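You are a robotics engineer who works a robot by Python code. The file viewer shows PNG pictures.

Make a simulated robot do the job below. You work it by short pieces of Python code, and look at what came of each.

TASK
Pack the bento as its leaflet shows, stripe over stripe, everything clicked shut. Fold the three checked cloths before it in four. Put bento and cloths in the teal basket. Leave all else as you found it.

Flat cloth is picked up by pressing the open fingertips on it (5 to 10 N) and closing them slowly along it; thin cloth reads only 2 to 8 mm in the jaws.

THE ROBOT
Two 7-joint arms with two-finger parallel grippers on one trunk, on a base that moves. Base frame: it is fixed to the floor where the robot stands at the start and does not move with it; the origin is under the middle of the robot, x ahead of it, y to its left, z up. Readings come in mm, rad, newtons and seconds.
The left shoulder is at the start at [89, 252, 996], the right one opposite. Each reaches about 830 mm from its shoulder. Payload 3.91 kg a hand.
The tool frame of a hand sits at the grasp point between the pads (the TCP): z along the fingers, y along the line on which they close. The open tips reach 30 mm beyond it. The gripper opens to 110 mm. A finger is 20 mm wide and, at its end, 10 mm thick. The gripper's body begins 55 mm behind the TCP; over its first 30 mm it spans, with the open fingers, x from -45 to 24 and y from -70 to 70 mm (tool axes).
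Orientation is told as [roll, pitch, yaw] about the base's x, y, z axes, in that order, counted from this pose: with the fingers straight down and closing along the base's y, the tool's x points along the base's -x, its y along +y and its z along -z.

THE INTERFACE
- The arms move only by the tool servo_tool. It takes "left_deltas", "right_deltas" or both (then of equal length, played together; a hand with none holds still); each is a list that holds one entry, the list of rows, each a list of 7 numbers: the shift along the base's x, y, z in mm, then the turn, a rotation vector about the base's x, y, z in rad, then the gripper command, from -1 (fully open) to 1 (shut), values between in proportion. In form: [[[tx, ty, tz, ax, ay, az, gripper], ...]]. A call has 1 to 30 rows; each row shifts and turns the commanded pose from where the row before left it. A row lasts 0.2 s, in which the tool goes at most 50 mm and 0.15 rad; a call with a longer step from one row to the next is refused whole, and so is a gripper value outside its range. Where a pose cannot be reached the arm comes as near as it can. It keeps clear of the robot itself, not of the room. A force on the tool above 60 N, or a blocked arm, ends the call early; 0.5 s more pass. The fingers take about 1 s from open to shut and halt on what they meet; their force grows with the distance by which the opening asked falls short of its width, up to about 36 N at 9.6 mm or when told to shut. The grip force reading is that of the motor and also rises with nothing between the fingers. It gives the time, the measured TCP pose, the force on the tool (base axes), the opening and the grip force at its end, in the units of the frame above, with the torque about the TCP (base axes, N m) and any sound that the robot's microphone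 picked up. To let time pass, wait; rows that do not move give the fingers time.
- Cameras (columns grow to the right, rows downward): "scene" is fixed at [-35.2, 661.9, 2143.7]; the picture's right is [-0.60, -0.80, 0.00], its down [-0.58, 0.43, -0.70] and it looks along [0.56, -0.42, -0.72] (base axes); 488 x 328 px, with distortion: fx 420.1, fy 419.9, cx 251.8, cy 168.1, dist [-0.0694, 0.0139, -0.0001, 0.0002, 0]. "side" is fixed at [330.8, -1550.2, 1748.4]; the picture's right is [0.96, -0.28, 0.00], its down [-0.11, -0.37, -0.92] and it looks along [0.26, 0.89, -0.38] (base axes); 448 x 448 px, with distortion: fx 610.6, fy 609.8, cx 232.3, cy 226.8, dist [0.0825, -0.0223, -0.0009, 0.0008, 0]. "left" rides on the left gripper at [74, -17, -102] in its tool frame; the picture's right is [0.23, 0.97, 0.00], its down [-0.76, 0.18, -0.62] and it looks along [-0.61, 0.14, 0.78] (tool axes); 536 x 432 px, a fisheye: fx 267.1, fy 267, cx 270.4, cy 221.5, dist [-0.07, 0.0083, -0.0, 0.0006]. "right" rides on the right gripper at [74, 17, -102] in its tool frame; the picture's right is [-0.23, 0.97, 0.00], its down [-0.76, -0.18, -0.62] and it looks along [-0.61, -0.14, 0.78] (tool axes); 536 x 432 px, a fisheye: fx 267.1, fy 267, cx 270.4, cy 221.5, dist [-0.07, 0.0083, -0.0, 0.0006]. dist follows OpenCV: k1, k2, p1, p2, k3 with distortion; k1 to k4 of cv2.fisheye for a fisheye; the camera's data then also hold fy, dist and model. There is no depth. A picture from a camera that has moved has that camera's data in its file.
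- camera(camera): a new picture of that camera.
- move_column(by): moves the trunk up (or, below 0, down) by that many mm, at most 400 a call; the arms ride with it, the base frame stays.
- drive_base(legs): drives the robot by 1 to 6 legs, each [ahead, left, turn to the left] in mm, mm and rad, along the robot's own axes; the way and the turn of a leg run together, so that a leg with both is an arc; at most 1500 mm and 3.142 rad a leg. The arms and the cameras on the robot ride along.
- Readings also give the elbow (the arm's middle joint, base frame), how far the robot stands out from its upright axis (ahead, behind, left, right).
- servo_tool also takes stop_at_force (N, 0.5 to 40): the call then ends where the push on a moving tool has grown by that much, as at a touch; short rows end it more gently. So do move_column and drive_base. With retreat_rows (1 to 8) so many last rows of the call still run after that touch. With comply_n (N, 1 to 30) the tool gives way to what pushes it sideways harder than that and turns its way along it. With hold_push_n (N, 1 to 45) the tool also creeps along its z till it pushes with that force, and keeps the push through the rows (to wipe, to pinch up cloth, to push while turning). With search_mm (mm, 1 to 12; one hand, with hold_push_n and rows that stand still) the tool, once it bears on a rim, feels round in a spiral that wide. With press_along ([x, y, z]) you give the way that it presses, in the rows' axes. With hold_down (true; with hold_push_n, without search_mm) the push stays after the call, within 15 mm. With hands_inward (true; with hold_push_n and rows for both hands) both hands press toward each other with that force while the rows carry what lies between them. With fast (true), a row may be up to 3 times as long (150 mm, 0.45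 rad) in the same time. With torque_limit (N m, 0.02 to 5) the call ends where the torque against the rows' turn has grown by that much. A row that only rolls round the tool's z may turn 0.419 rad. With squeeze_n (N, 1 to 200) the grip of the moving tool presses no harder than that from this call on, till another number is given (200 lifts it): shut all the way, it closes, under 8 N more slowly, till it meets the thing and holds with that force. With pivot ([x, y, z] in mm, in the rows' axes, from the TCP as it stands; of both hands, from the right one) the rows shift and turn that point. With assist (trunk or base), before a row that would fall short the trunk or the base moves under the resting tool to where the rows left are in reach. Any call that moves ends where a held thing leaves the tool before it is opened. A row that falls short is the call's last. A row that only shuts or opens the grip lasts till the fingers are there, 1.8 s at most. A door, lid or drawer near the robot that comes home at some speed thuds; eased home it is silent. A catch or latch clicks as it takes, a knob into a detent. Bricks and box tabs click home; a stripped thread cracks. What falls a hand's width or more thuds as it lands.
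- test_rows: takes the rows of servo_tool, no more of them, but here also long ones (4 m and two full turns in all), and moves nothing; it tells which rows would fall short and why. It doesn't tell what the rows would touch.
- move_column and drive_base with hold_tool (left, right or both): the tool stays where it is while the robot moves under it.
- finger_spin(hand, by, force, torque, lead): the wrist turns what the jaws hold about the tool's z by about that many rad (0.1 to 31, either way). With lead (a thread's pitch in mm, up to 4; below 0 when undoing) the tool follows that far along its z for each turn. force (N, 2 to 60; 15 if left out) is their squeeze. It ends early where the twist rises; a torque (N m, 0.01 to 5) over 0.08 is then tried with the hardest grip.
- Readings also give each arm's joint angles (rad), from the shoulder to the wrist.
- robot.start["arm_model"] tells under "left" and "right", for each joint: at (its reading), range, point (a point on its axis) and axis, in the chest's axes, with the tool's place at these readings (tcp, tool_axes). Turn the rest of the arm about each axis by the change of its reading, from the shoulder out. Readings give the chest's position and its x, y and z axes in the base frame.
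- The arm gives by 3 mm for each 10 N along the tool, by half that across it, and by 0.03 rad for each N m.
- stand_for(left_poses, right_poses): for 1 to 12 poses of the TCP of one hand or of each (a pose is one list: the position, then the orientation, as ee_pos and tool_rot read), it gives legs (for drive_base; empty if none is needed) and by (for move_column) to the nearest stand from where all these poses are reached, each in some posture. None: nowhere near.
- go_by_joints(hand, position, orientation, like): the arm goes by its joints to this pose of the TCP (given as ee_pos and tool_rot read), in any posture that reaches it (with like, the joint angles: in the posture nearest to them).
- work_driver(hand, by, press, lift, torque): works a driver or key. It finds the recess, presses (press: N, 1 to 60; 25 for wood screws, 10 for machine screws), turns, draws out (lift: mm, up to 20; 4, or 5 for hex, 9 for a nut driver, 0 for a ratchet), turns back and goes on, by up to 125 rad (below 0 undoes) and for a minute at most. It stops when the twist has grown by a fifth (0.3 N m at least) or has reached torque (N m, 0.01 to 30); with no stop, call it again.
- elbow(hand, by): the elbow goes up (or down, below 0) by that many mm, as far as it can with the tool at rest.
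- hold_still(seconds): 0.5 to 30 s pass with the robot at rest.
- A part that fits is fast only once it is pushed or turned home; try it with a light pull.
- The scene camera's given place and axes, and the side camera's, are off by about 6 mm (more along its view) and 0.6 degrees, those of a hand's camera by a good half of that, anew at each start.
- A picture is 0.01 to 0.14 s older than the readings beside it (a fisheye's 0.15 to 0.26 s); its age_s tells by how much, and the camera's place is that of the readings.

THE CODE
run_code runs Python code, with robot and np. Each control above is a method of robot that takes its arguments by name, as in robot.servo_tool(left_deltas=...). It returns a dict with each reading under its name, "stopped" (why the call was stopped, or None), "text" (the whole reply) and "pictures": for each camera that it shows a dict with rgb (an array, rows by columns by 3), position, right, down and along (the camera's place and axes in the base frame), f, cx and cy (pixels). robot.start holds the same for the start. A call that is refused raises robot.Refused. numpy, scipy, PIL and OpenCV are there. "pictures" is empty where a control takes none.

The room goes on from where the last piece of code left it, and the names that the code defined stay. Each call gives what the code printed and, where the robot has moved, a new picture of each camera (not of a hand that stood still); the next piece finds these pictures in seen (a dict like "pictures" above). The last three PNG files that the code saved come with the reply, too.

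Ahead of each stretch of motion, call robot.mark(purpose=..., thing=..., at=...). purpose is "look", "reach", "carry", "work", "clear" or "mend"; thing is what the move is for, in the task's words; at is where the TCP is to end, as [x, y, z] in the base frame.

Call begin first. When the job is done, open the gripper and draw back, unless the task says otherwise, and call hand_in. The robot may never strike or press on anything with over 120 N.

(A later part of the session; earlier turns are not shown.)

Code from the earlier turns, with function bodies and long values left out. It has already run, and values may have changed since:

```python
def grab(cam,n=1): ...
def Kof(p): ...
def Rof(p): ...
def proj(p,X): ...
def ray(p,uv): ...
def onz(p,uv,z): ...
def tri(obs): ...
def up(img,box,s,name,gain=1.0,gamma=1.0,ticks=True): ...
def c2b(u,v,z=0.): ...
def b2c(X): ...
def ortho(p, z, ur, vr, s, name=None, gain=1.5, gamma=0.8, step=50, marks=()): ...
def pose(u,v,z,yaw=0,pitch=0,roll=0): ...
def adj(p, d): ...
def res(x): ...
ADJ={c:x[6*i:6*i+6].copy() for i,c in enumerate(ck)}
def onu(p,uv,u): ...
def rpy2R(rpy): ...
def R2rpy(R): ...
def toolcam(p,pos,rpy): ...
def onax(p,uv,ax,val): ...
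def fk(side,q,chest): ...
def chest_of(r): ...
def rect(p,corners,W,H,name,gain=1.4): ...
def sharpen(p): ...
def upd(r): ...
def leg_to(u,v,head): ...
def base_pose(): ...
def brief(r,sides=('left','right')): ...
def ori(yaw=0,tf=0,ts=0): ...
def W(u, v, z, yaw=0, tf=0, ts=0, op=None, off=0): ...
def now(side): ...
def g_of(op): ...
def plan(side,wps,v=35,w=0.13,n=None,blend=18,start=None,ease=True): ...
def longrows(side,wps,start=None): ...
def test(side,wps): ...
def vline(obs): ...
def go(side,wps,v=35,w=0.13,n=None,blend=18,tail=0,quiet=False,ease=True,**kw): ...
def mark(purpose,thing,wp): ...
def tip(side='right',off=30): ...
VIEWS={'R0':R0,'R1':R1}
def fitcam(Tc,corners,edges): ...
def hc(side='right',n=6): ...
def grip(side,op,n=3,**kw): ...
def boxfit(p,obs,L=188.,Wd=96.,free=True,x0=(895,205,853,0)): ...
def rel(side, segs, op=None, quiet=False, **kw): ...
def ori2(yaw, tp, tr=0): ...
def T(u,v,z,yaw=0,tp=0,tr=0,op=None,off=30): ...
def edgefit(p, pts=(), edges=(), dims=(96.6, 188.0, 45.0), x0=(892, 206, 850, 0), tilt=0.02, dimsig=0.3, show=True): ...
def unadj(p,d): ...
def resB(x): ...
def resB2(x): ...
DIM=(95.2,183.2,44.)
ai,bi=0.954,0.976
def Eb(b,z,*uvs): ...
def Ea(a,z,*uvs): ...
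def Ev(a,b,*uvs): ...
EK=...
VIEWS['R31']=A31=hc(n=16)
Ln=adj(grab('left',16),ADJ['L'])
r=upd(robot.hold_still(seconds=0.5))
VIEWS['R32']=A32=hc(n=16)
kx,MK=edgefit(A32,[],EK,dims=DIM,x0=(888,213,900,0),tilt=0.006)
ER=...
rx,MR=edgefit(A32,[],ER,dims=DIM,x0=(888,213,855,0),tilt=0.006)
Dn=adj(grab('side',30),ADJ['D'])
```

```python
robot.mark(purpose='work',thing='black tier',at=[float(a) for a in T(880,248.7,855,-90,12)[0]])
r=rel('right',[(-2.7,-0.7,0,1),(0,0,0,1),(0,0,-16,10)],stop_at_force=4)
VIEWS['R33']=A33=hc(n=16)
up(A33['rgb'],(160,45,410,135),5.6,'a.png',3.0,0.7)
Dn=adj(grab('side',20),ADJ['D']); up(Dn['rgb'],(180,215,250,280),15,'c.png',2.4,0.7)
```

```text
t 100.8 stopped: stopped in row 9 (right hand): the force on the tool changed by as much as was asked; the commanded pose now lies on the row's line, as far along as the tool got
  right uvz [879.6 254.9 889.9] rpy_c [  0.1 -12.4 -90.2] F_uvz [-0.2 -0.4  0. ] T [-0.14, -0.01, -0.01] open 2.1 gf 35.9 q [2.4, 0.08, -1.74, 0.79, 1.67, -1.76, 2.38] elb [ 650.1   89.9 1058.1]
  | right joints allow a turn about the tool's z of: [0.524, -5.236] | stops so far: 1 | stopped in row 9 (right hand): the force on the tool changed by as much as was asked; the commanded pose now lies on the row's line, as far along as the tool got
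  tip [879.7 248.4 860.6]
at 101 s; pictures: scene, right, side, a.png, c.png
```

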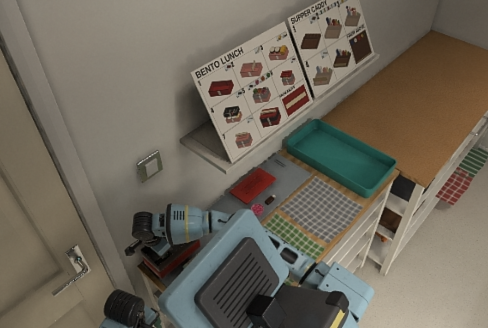

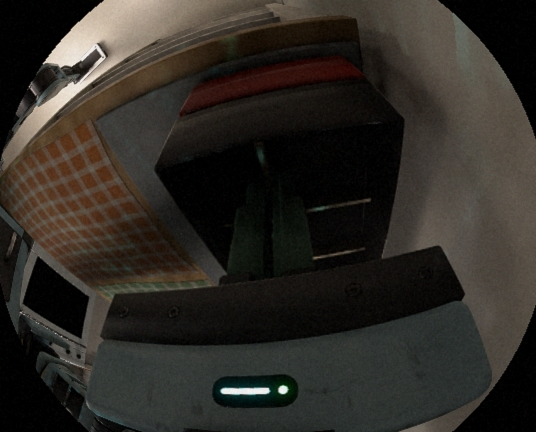

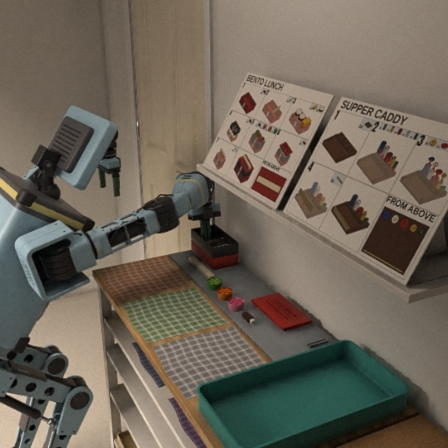

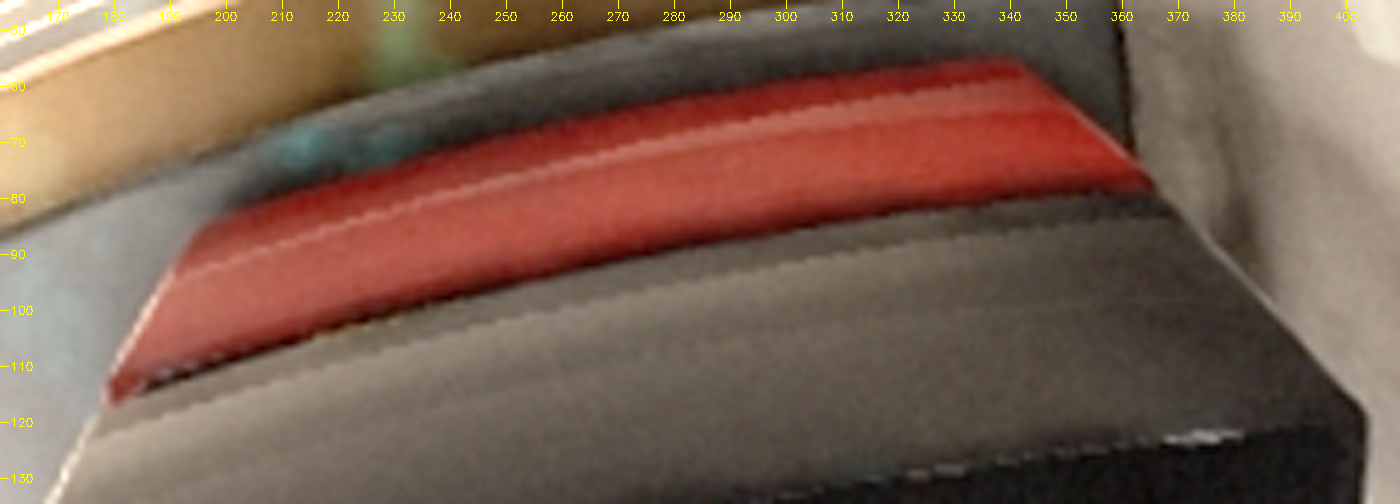

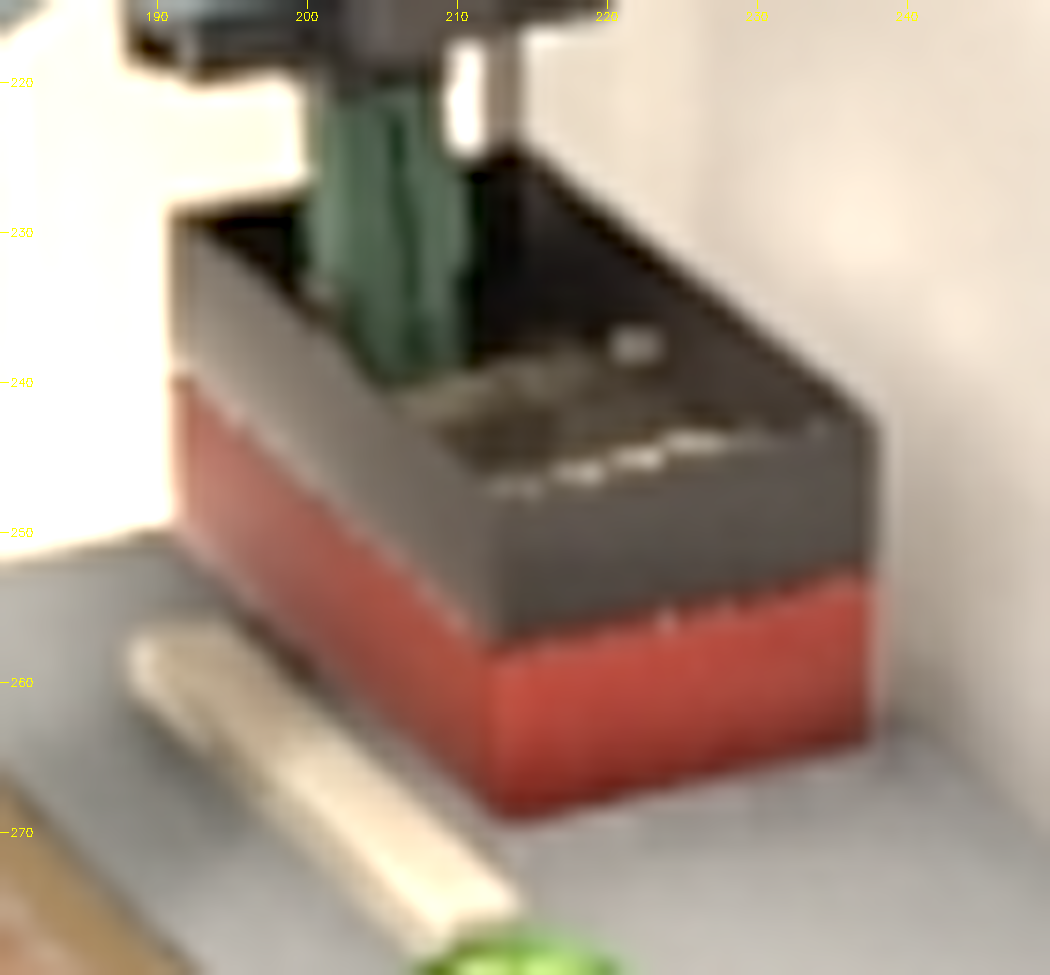

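```python
r=rel('right',[(0,0,0,6)],hold_push_n=20,press_along=[0,0,-1],search_mm=2.5)
print(r['text'][-700:])
VIEWS['R34']=A34=hc(n=16)
up(A34['rgb'],(160,45,410,135),5.6,'a.png',3.0,0.7)
Dn=adj(grab('side',20),ADJ['D']); up(Dn['rgb'],(180,215,250,280),15,'c.png',2.4,0.7)
Ln=adj(grab('left',16),ADJ['L']); up(Ln['rgb'],(5,165,120,250),11,'b.png',3.0,0.7)
```

```text
t 117.8 stopped: None
  right uvz [879.  251.7 888.1] rpy_c [  0.3 -11.9 -90.5] F_uvz [2.9 0.4 7.2] T [-0.26, -0.08, 0.16] open 2.1 gf 36.5 q [2.37, 0.11, -1.66, 0.83, 1.6, -1.78, 2.4] elb [ 652.8   82.3 1050.1]
  | right joints allow a turn about the tool's z of: [0.524, -5.411] | the right tool went since the first touch: [0.3, -3.2, -0.7] | stops so far: 1
  tip [879.1 245.5 858.7]

right_tool_rot: [0.005, -0.208, -1.382]
right_force: [2.8, 1.0, 7.2]
right_mean force: [-0.08, -0.06, 6.64]
right_ft_torque: [-0.24, -0.13, 0.16]
right_opening: 2.1
right_grip_force: 36.5
right_joint angles: [2.368, 0.108, -1.665, 0.826, 1.602, -1.782, 2.402]
right_elbow: [623.9, 209.1, 1050.1]
right joints allow a turn about the tool's z of: [0.524, -5.411]
the right tool went since the first touch: [0.3, -3.2, -0.7]
trunk travel left (down, up): [-255.0, 259.0]
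robot x, y, heading: [144.2, 317.8, 0.331]
stands out: [730.0, 320.0, 510.0, 330.0]
chest position: [213.2, 343.2, 1007.8]
chest axes: [[0.7676, 0.2582, -0.5867], [-0.3189, 0.9478, -0.0001], [0.556, 0.1871, 0.8098]]
stops so far: 1
at 118 s; pictures: scene, right, side, a.png, c.png, b.png
```

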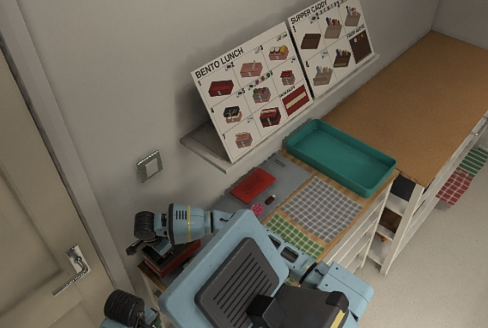

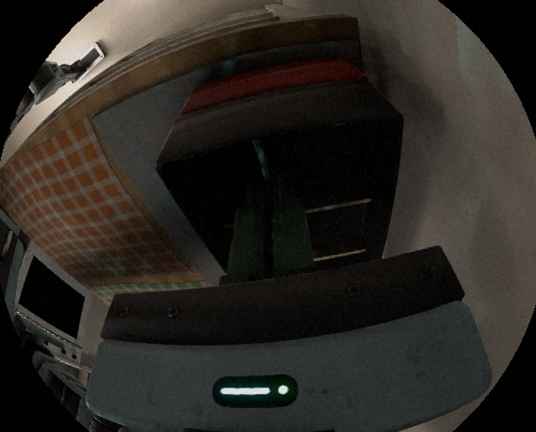

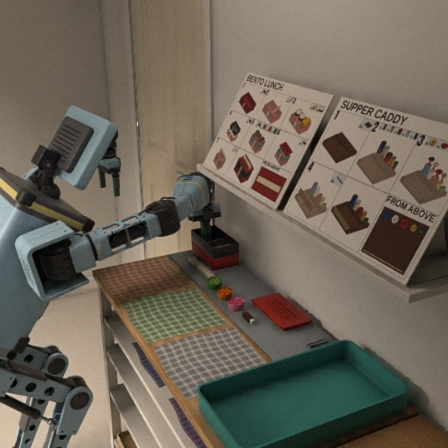

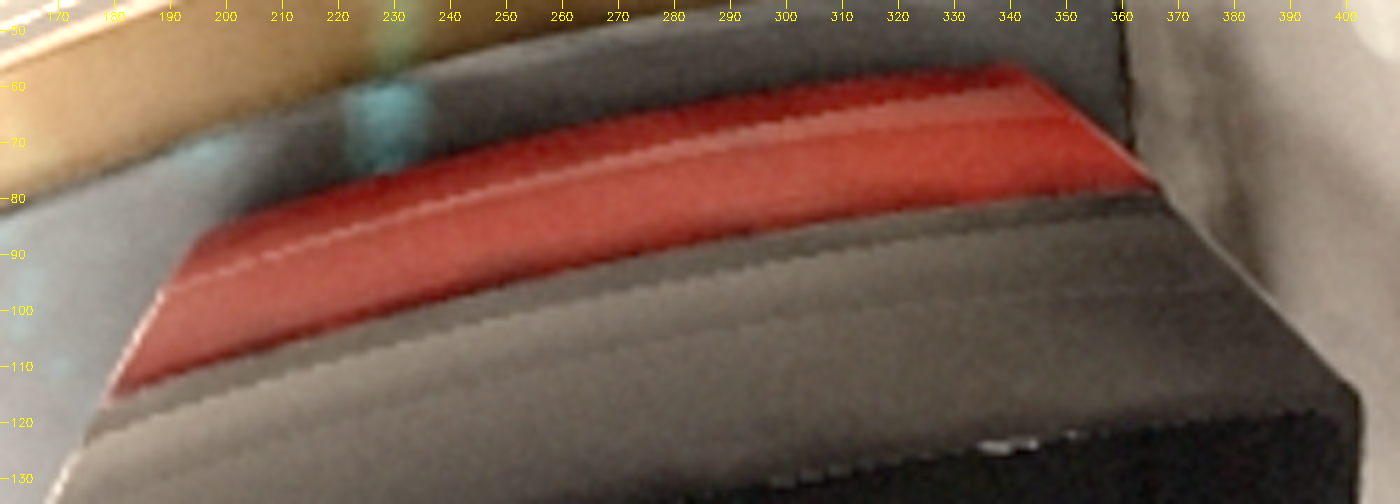

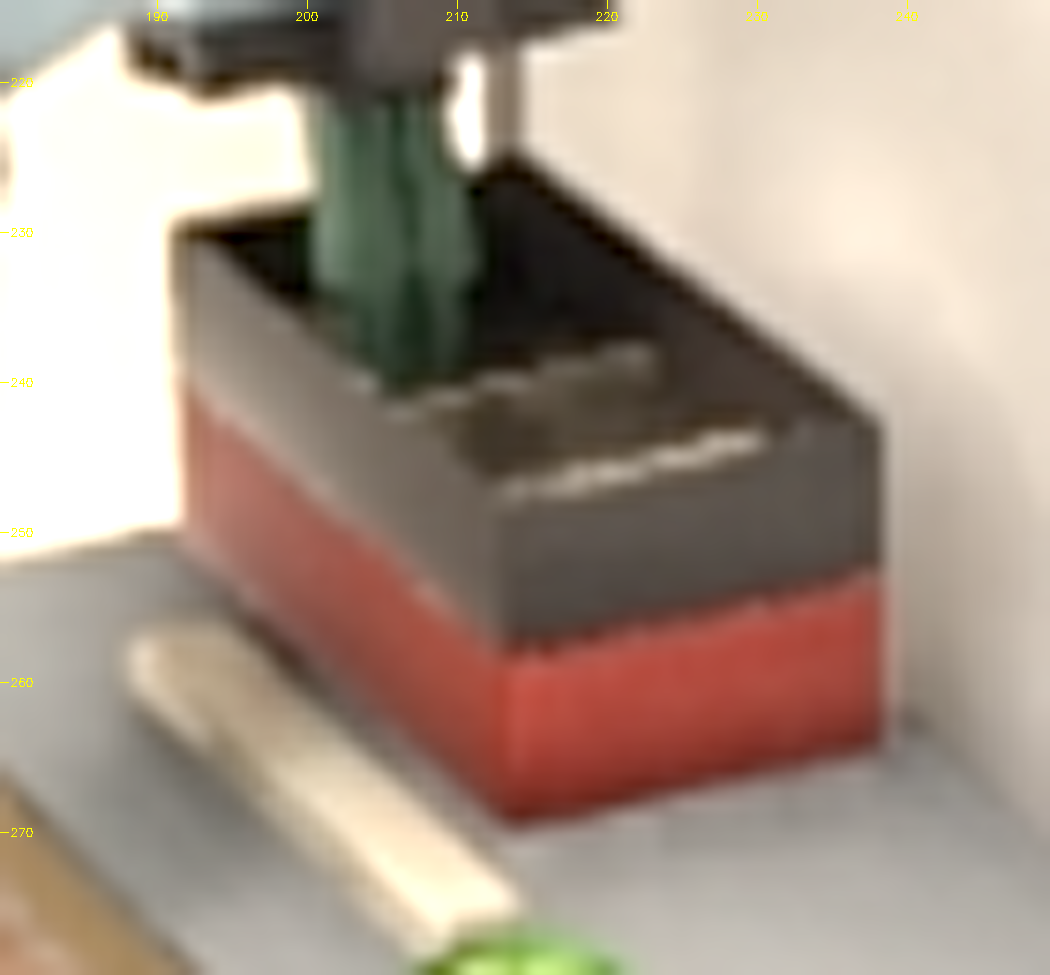

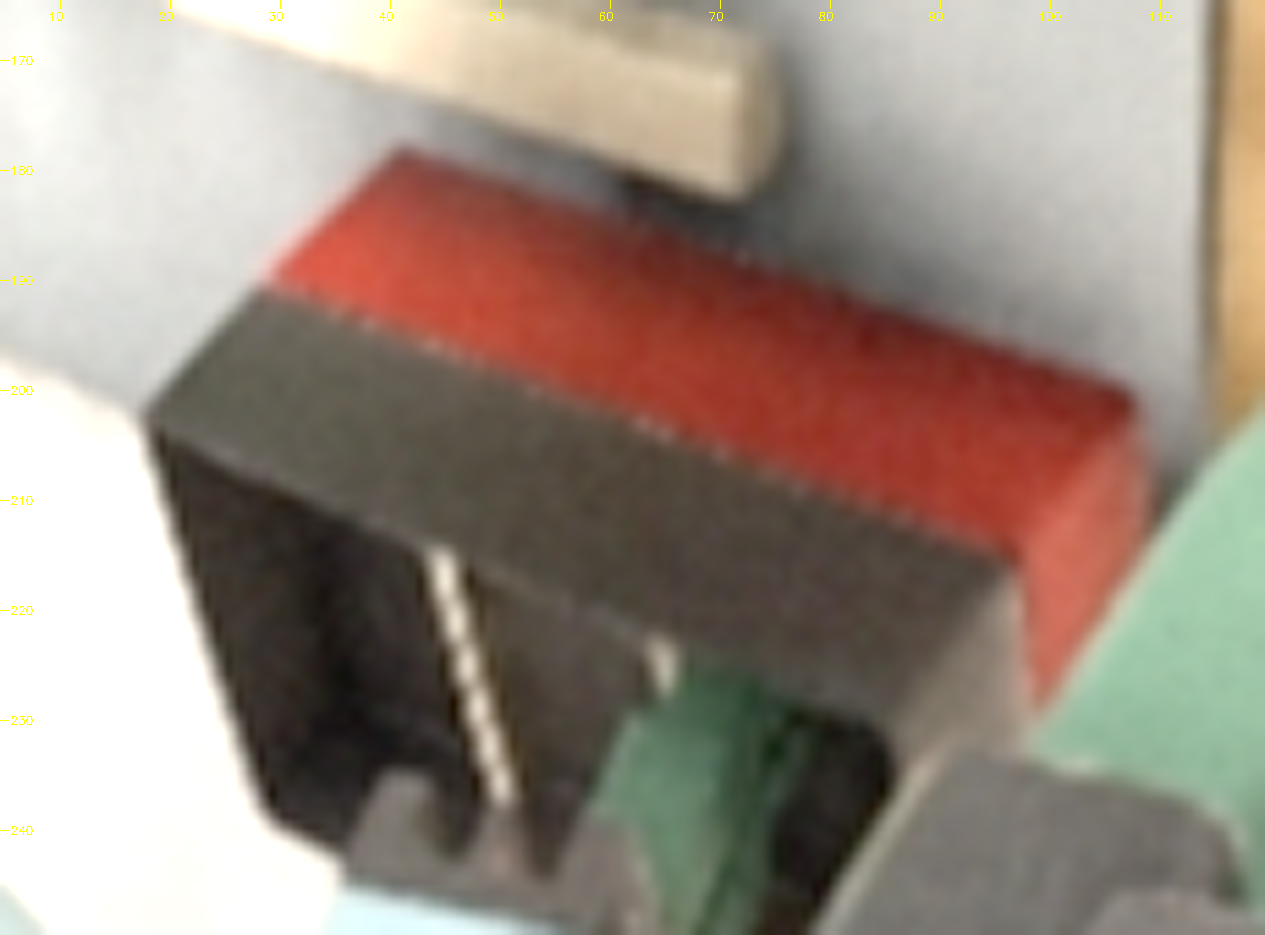

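```python
r=rel('right',[(0,0,0,8)],hold_push_n=25,press_along=[0,0,-1])
print(r['text'][-500:])
VIEWS['R35']=A35=hc(n=16)
up(A35['rgb'],(140,45,420,200),5,'a.png',3.0,0.7)
Dn=adj(grab('side',20),ADJ['D']); up(Dn['rgb'],(180,215,250,280),15,'c.png',2.4,0.7)
Ln=adj(grab('left',16),ADJ['L']); up(Ln['rgb'],(5,165,120,250),11,'b.png',3.0,0.7)
```

```text
t 119.5 stopped: None
  right uvz [878.7 252.2 887. ] rpy_c [  1.  -12.  -90.2] F_uvz [ 3.4  0.4 23.5] T [-0.12, -0.05, -0.01] open 2.1 gf 35.8 q [2.37, 0.11, -1.66, 0.84, 1.59, -1.77, 2.4] elb [ 652.5   80.1 1049.1]
  | right joints allow a turn about the tool's z of: [0.524, -5.411] | heard: snap | stops so far: 1
  tip [879.2 245.9 857.7]
ht_opening: 2.1
right_grip_force: 35.8
right_joint angles: [2.365, 0.113, -1.662, 0.84, 1.59, -1.773, 2.405]
right_elbow: [624.0, 206.9, 1049.1]
right joints allow a turn about the tool's z of: [0.524, -5.411]
trunk travel left (down, up): [-255.0, 259.0]
robot x, y, heading: [144.2, 317.8, 0.331]
stands out: [720.0, 320.0, 510.0, 340.0]
chest position: [212.3, 343.3, 1007.9]
chest axes: [[0.7682, 0.2583, -0.5858], [-0.3189, 0.9478, -0.0003], [0.5551, 0.1871, 0.8104]]
heard: snap
stops so far: 1
at 120 s; pictures: scene, side, a.png, c.png, b.png
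```

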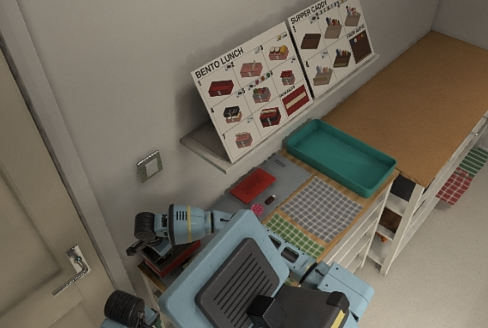

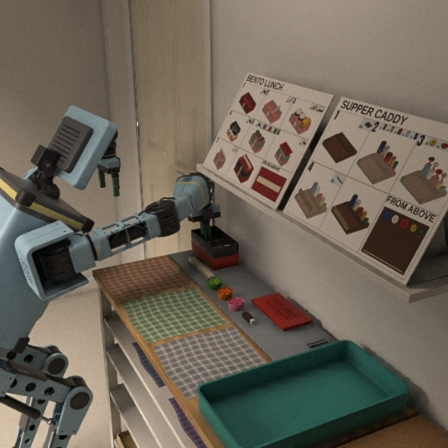

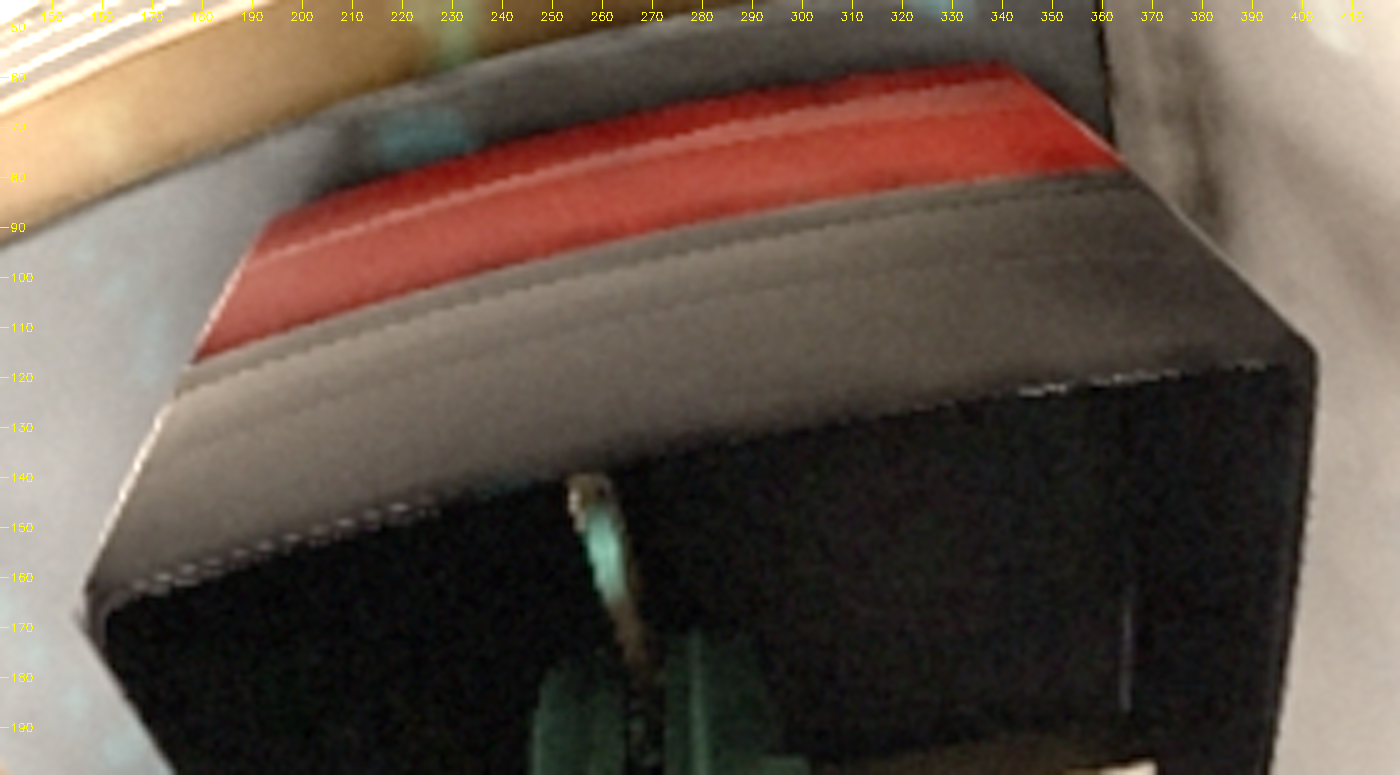

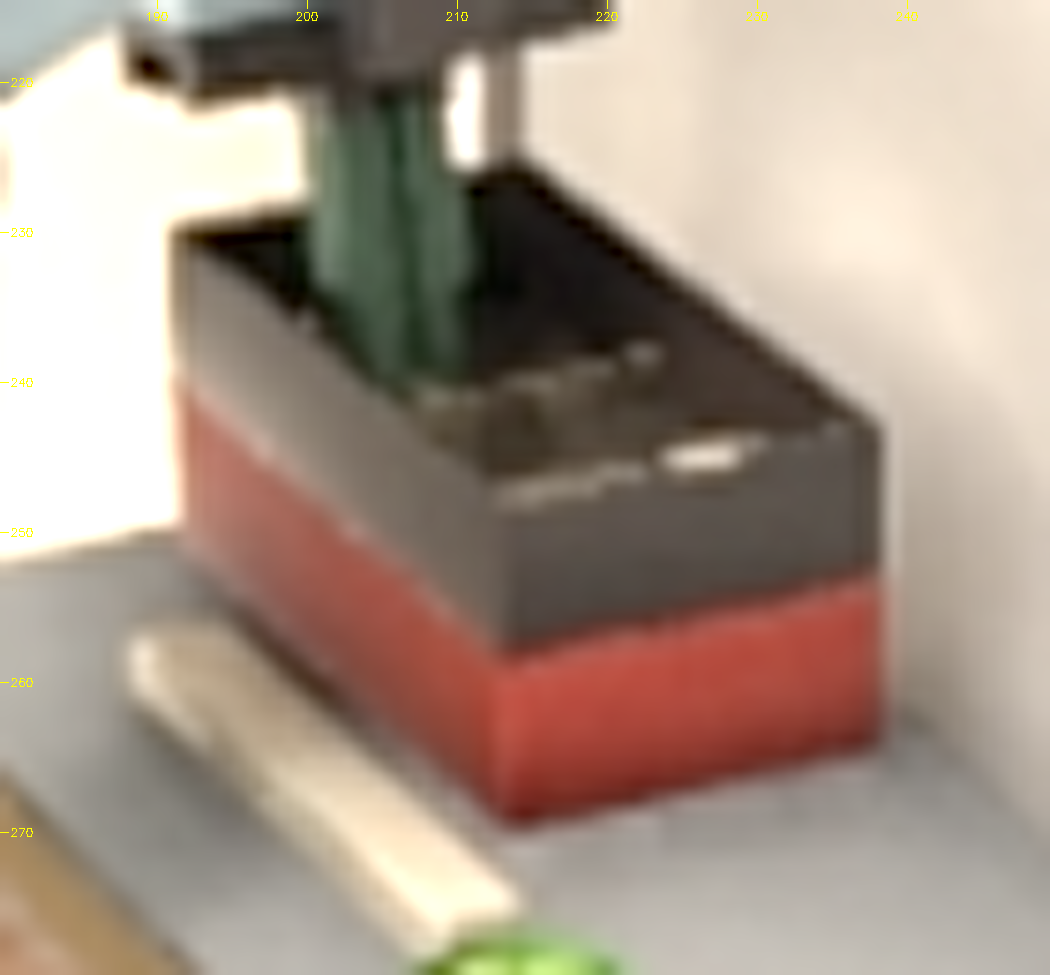

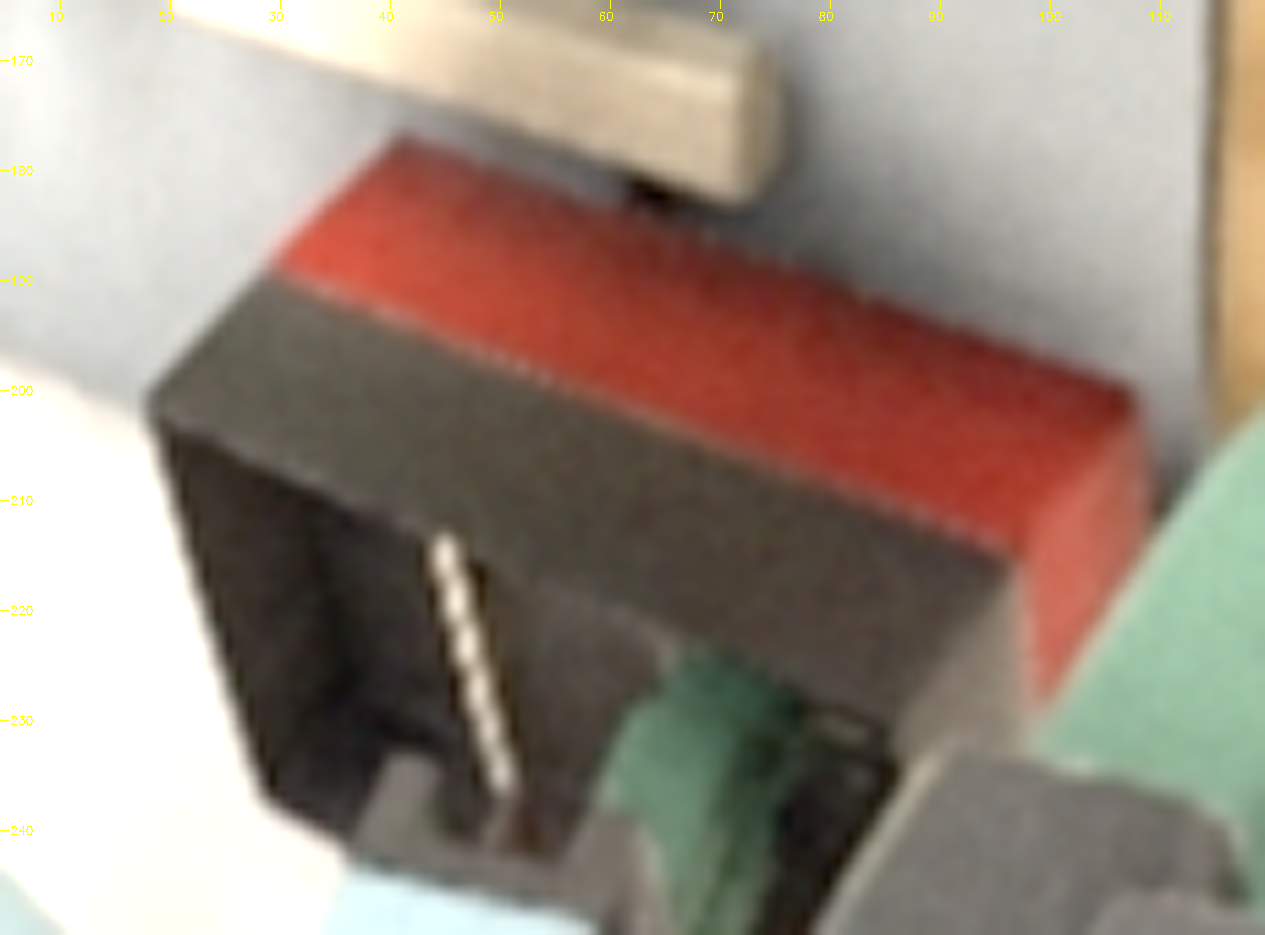

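```python
r=rel('right',[(0,0,10,3),(0,0,0,1)])
n=0
while tip()[2]<861.5 and n<4:
    r=rel('right',[(0,0,3.5,1),(0,0,0,2)]); n+=1
VIEWS['R36']=A36=hc(n=12)
up(A36['rgb'],(140,45,420,200),5,'a.png',3.0,0.7)
Ln=adj(grab('left',12),ADJ['L']); up(Ln['rgb'],(5,165,120,250),11,'b.png',3.0,0.7)
```

```text
t 120.4 stopped: None
  right uvz [878.8 252.2 887.1] rpy_c [  0.7 -11.9 -90.1] F_uvz [2.2 1.1 6.6] T [-0.04, -0.06, -0.03] open 2.1 gf 36.2 q [2.37, 0.11, -1.66, 0.84, 1.59, -1.78, 2.4] elb [ 652.5   80.1 1049.1]
  | right joints allow a turn about the tool's z of: [0.524, -5.411] | stops so far: 1
  tip [879.1 246.  857.7]
t 121.1 stopped: None
  right uvz [879.  252.1 887.1] rpy_c [  0.4 -11.9 -90.1] F_uvz [-0.1  0.  -0.7] T [0.03, -0.02, -0.04] open 2.1 gf 36.1 q [2.36, 0.11, -1.65, 0.83, 1.59, -1.78, 2.4] elb [ 652.6   81.1 1049.1]
  | right joints allow a turn about the tool's z of: [0.524, -5.236] | stops so far: 1
  tip [879.2 245.9 857.7]
t 122.0 stopped: None
  right uvz [878.7 251.3 888.8] rpy_c [  0.2 -11.6 -90.1] F_uvz [ 0.   0.1 -4.5] T [0.15, 0.05, -0.01] open 2.1 gf 36.0 q [2.37, 0.12, -1.65, 0.84, 1.59, -1.79, 2.4] elb [ 652.5   80.2 1049. ]
  | right joints allow a turn about the tool's z of: [0.524, -5.236] | stops so far: 1
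  tip [878.8 245.2 859.4]
t 122.7 stopped: None
  right uvz [879.  251.5 892.6] rpy_c [  0.2 -11.6 -90.1] F_uvz [-0.  -0.2 -4.5] T [0.19, 0.04, 0.0] open 2.1 gf 36.2 q [2.37, 0.11, -1.65, 0.83, 1.59, -1.79, 2.39] elb [ 652.5   81.2 1051.1]
  | right joints allow a turn about the tool's z of: [0.524, -5.236] | stops so far: 1
  tip [879.1 245.4 863.2]
at 123 s; pictures: scene, right, side, a.png, b.png
```

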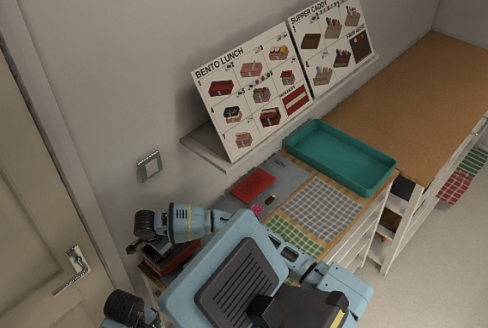

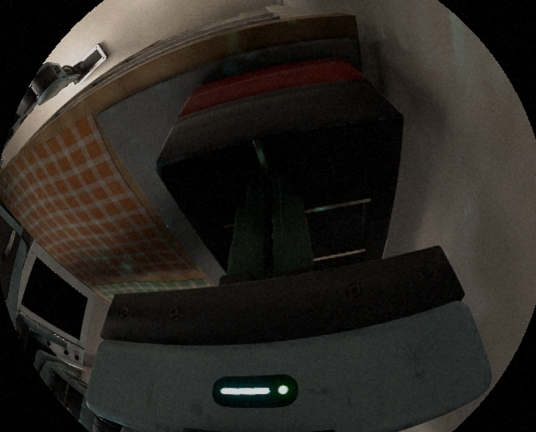

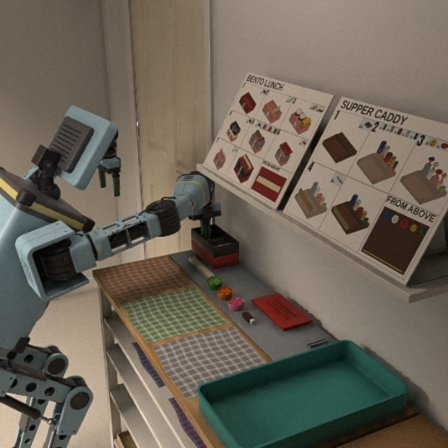

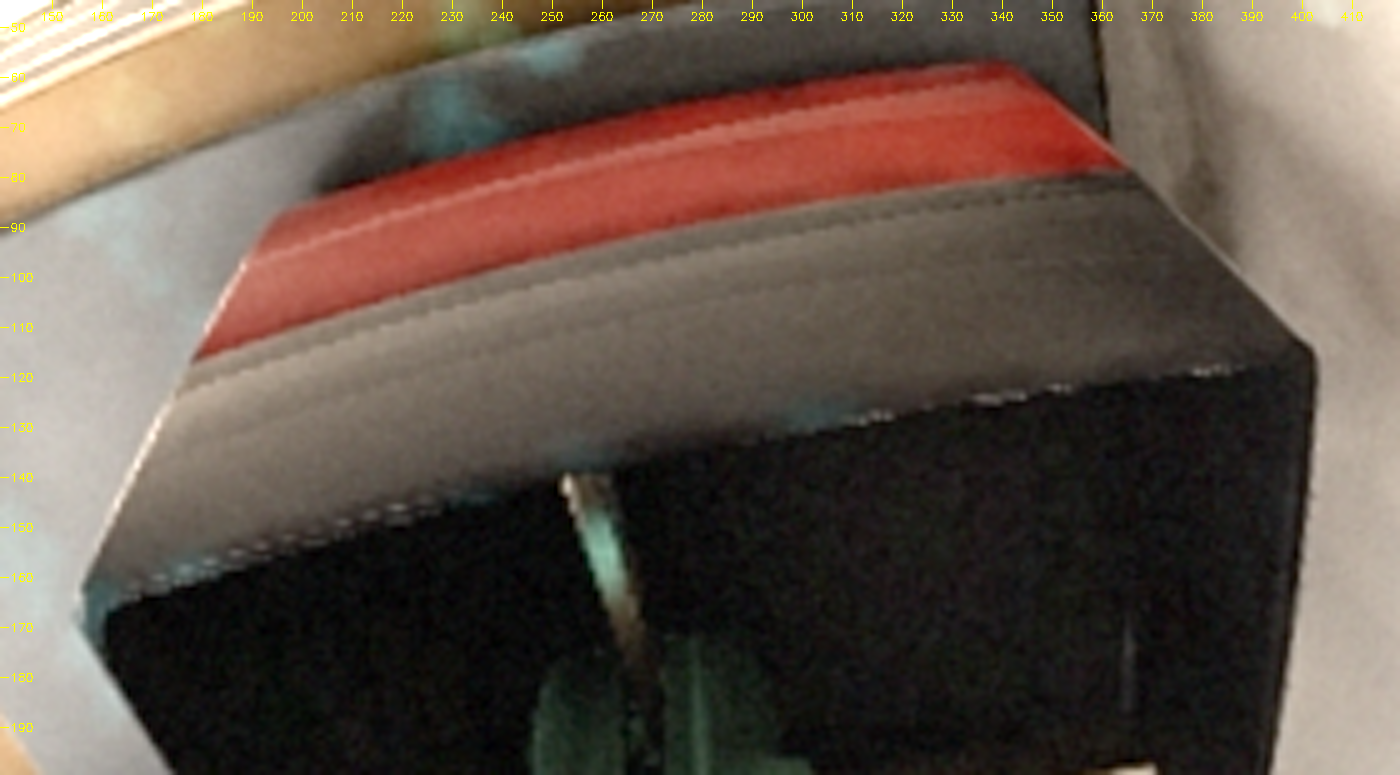

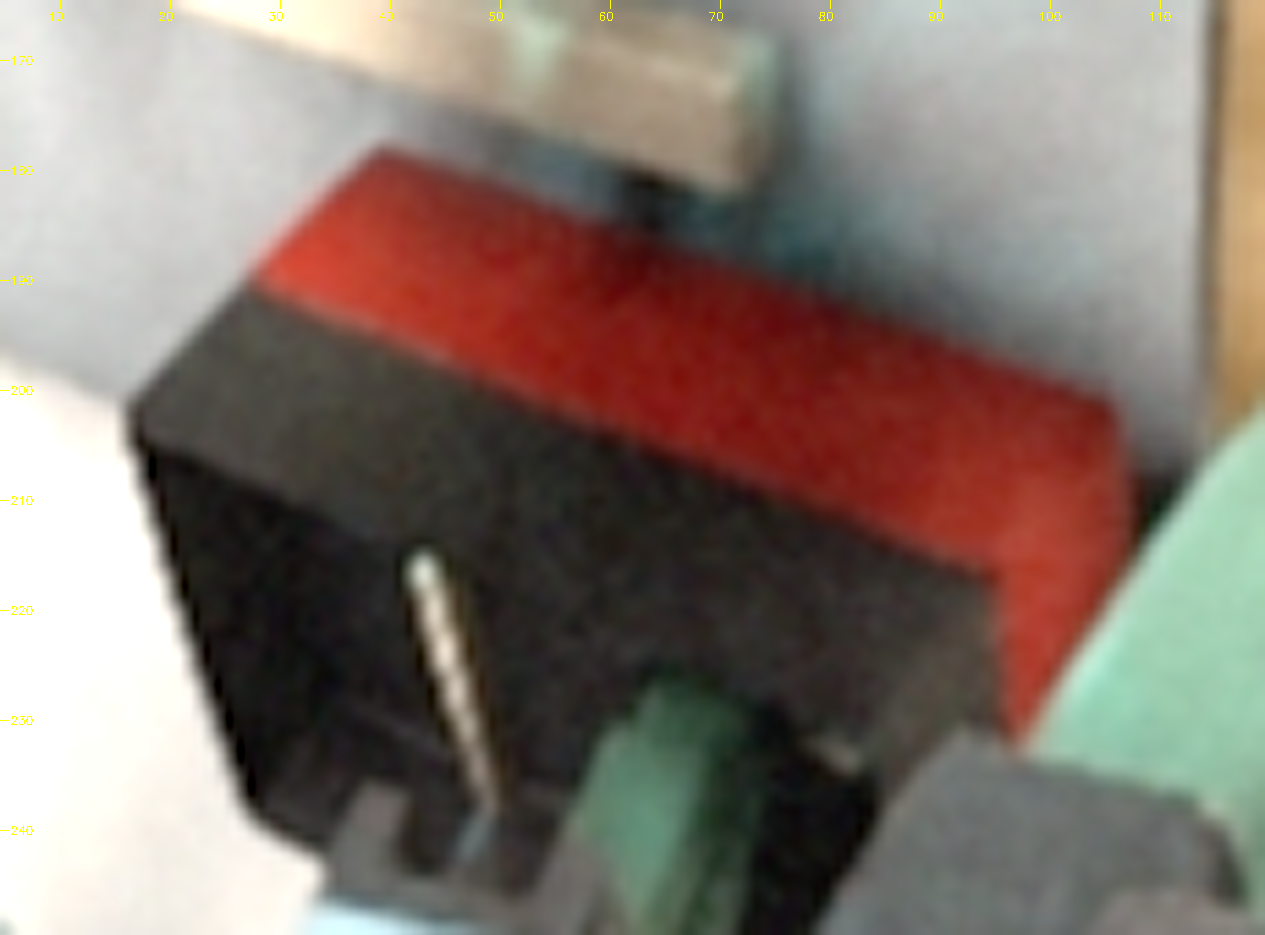

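```python
r=rel('right',[(0,0,-6.3,3),(0,0,0,1)])
mark('clear','black tier',T(878,244,905,-90,12))
r=grip('right',16,n=2)
r=go('right',[T(878.5,246.5,903,-90,12)],v=18,quiet=True)
mark('reach','green cup',T(791,3,823,-90,12))
wps=[T(845,200,910,-90,12,op=40),T(795,60,880,-90,12,op=64),T(791,3,862,-90,12,op=64),T(791,3,850,-90,12,op=64)]
print(test('right',wps))
r=go('right',wps,v=36,blend=14,tail=1)
print(tip())
VIEWS['R37']=A37=hc(n=6)
ortho(A37,833,(740,860),(-190,60),5,'a.png',2.0,0.8,step=20);
```

```text
t 123.8 stopped: None
  right uvz [879.4 251.4 887.2] rpy_c [  0.1 -11.9 -90. ] F_uvz [-0.2 -0.9 -1.9] T [0.12, -0.01, -0.03] open 2.1 gf 36.3 q [2.36, 0.11, -1.65, 0.82, 1.59, -1.79, 2.39] elb [ 653.2   83.1 1048.1]
  | right joints allow a turn about the tool's z of: [0.524, -5.236] | stops so far: 1
  tip [879.5 245.2 857.8]
t 124.7 stopped: None
  right uvz [879.5 251.6 887.5] rpy_c [  0.1 -11.9 -90. ] F_uvz [-0.2 -0.3  0. ] T [0.04, -0.01, 0.0] open 16.4 gf 0.1 q [2.36, 0.11, -1.65, 0.82, 1.59, -1.79, 2.39] elb [ 653.2   83.1 1048.1]
  | right joints allow a turn about the tool's z of: [0.524, -5.236] | stops so far: 1
every row is in reach
t 128.3 stopped: None
  right uvz [790.4   9.4 880.2] rpy_c [  0.2 -12.2 -90. ] F_uvz [ 0.  -0.4  3.6] T [0.1, -0.17, 0.02] open 64.5 gf 0.7 q [2.5, 0.91, -1.78, 1.69, 1.62, -1.74, 2.44] elb [ 572.1 -168.8 1058. ]
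  | right joints allow a turn about the tool's z of: [0.524, -5.411] | stops so far: 1
[790.5   3.1 850.9]
at 128 s; pictures: scene, right, side, a.png
```

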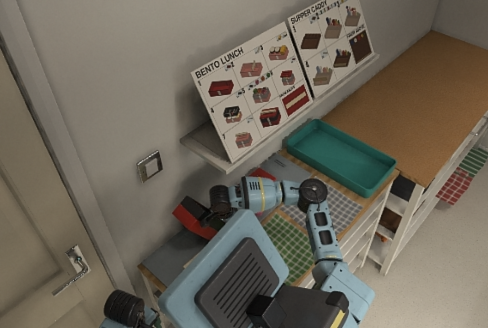

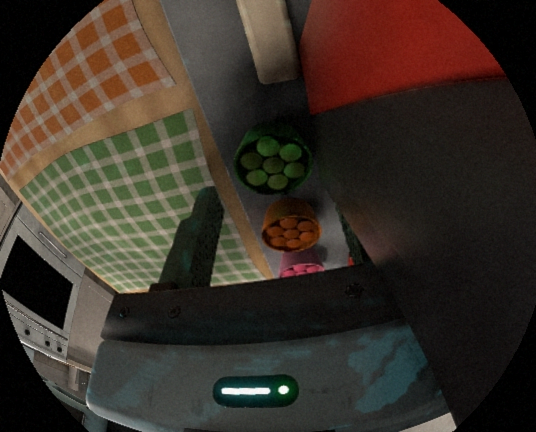

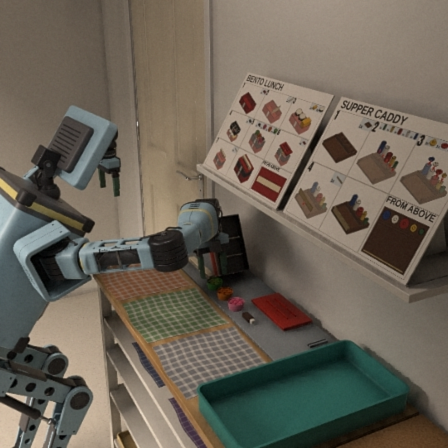

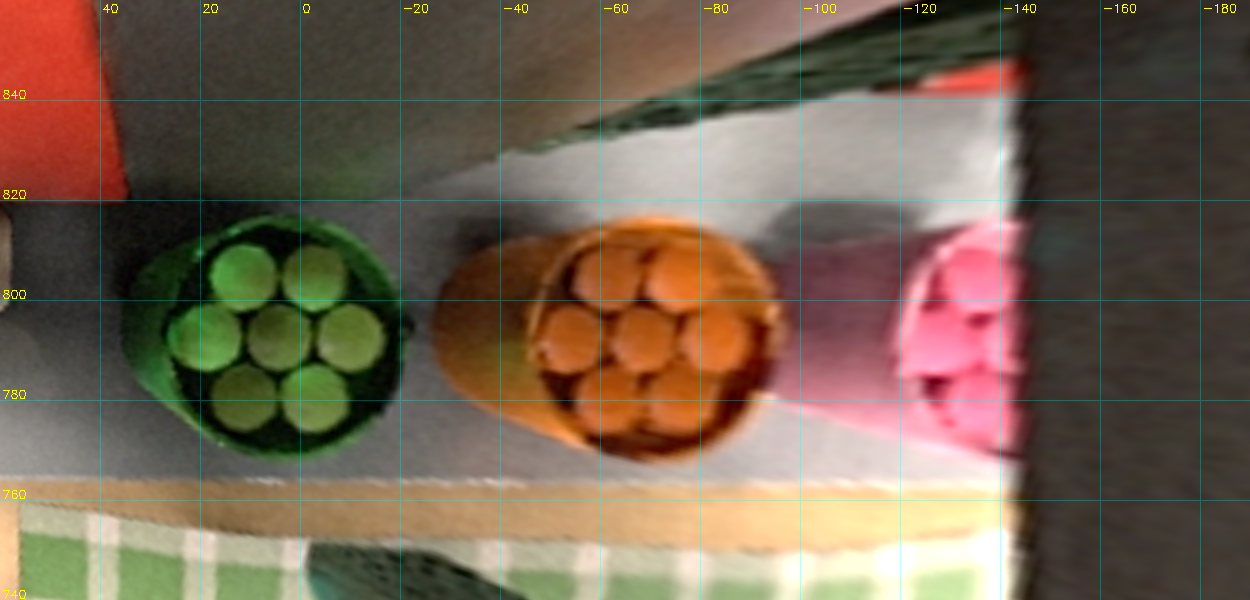

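```python
Dn=adj(grab('side',24),ADJ['D']); up(Dn['rgb'],(180,195,280,305),11,'a.png',2.6,0.65)
Sn=adj(grab('scene',24),ADJ['S']); up(Sn['rgb'],(155,170,265,260),12,'b.png',2.6,0.65)
Ln=adj(grab('left',16),ADJ['L']); up(Ln['rgb'],(0,120,130,260),9,'c.png',3.0,0.7)
```

```text
at 128 s; pictures: a.png, b.png, c.png
```

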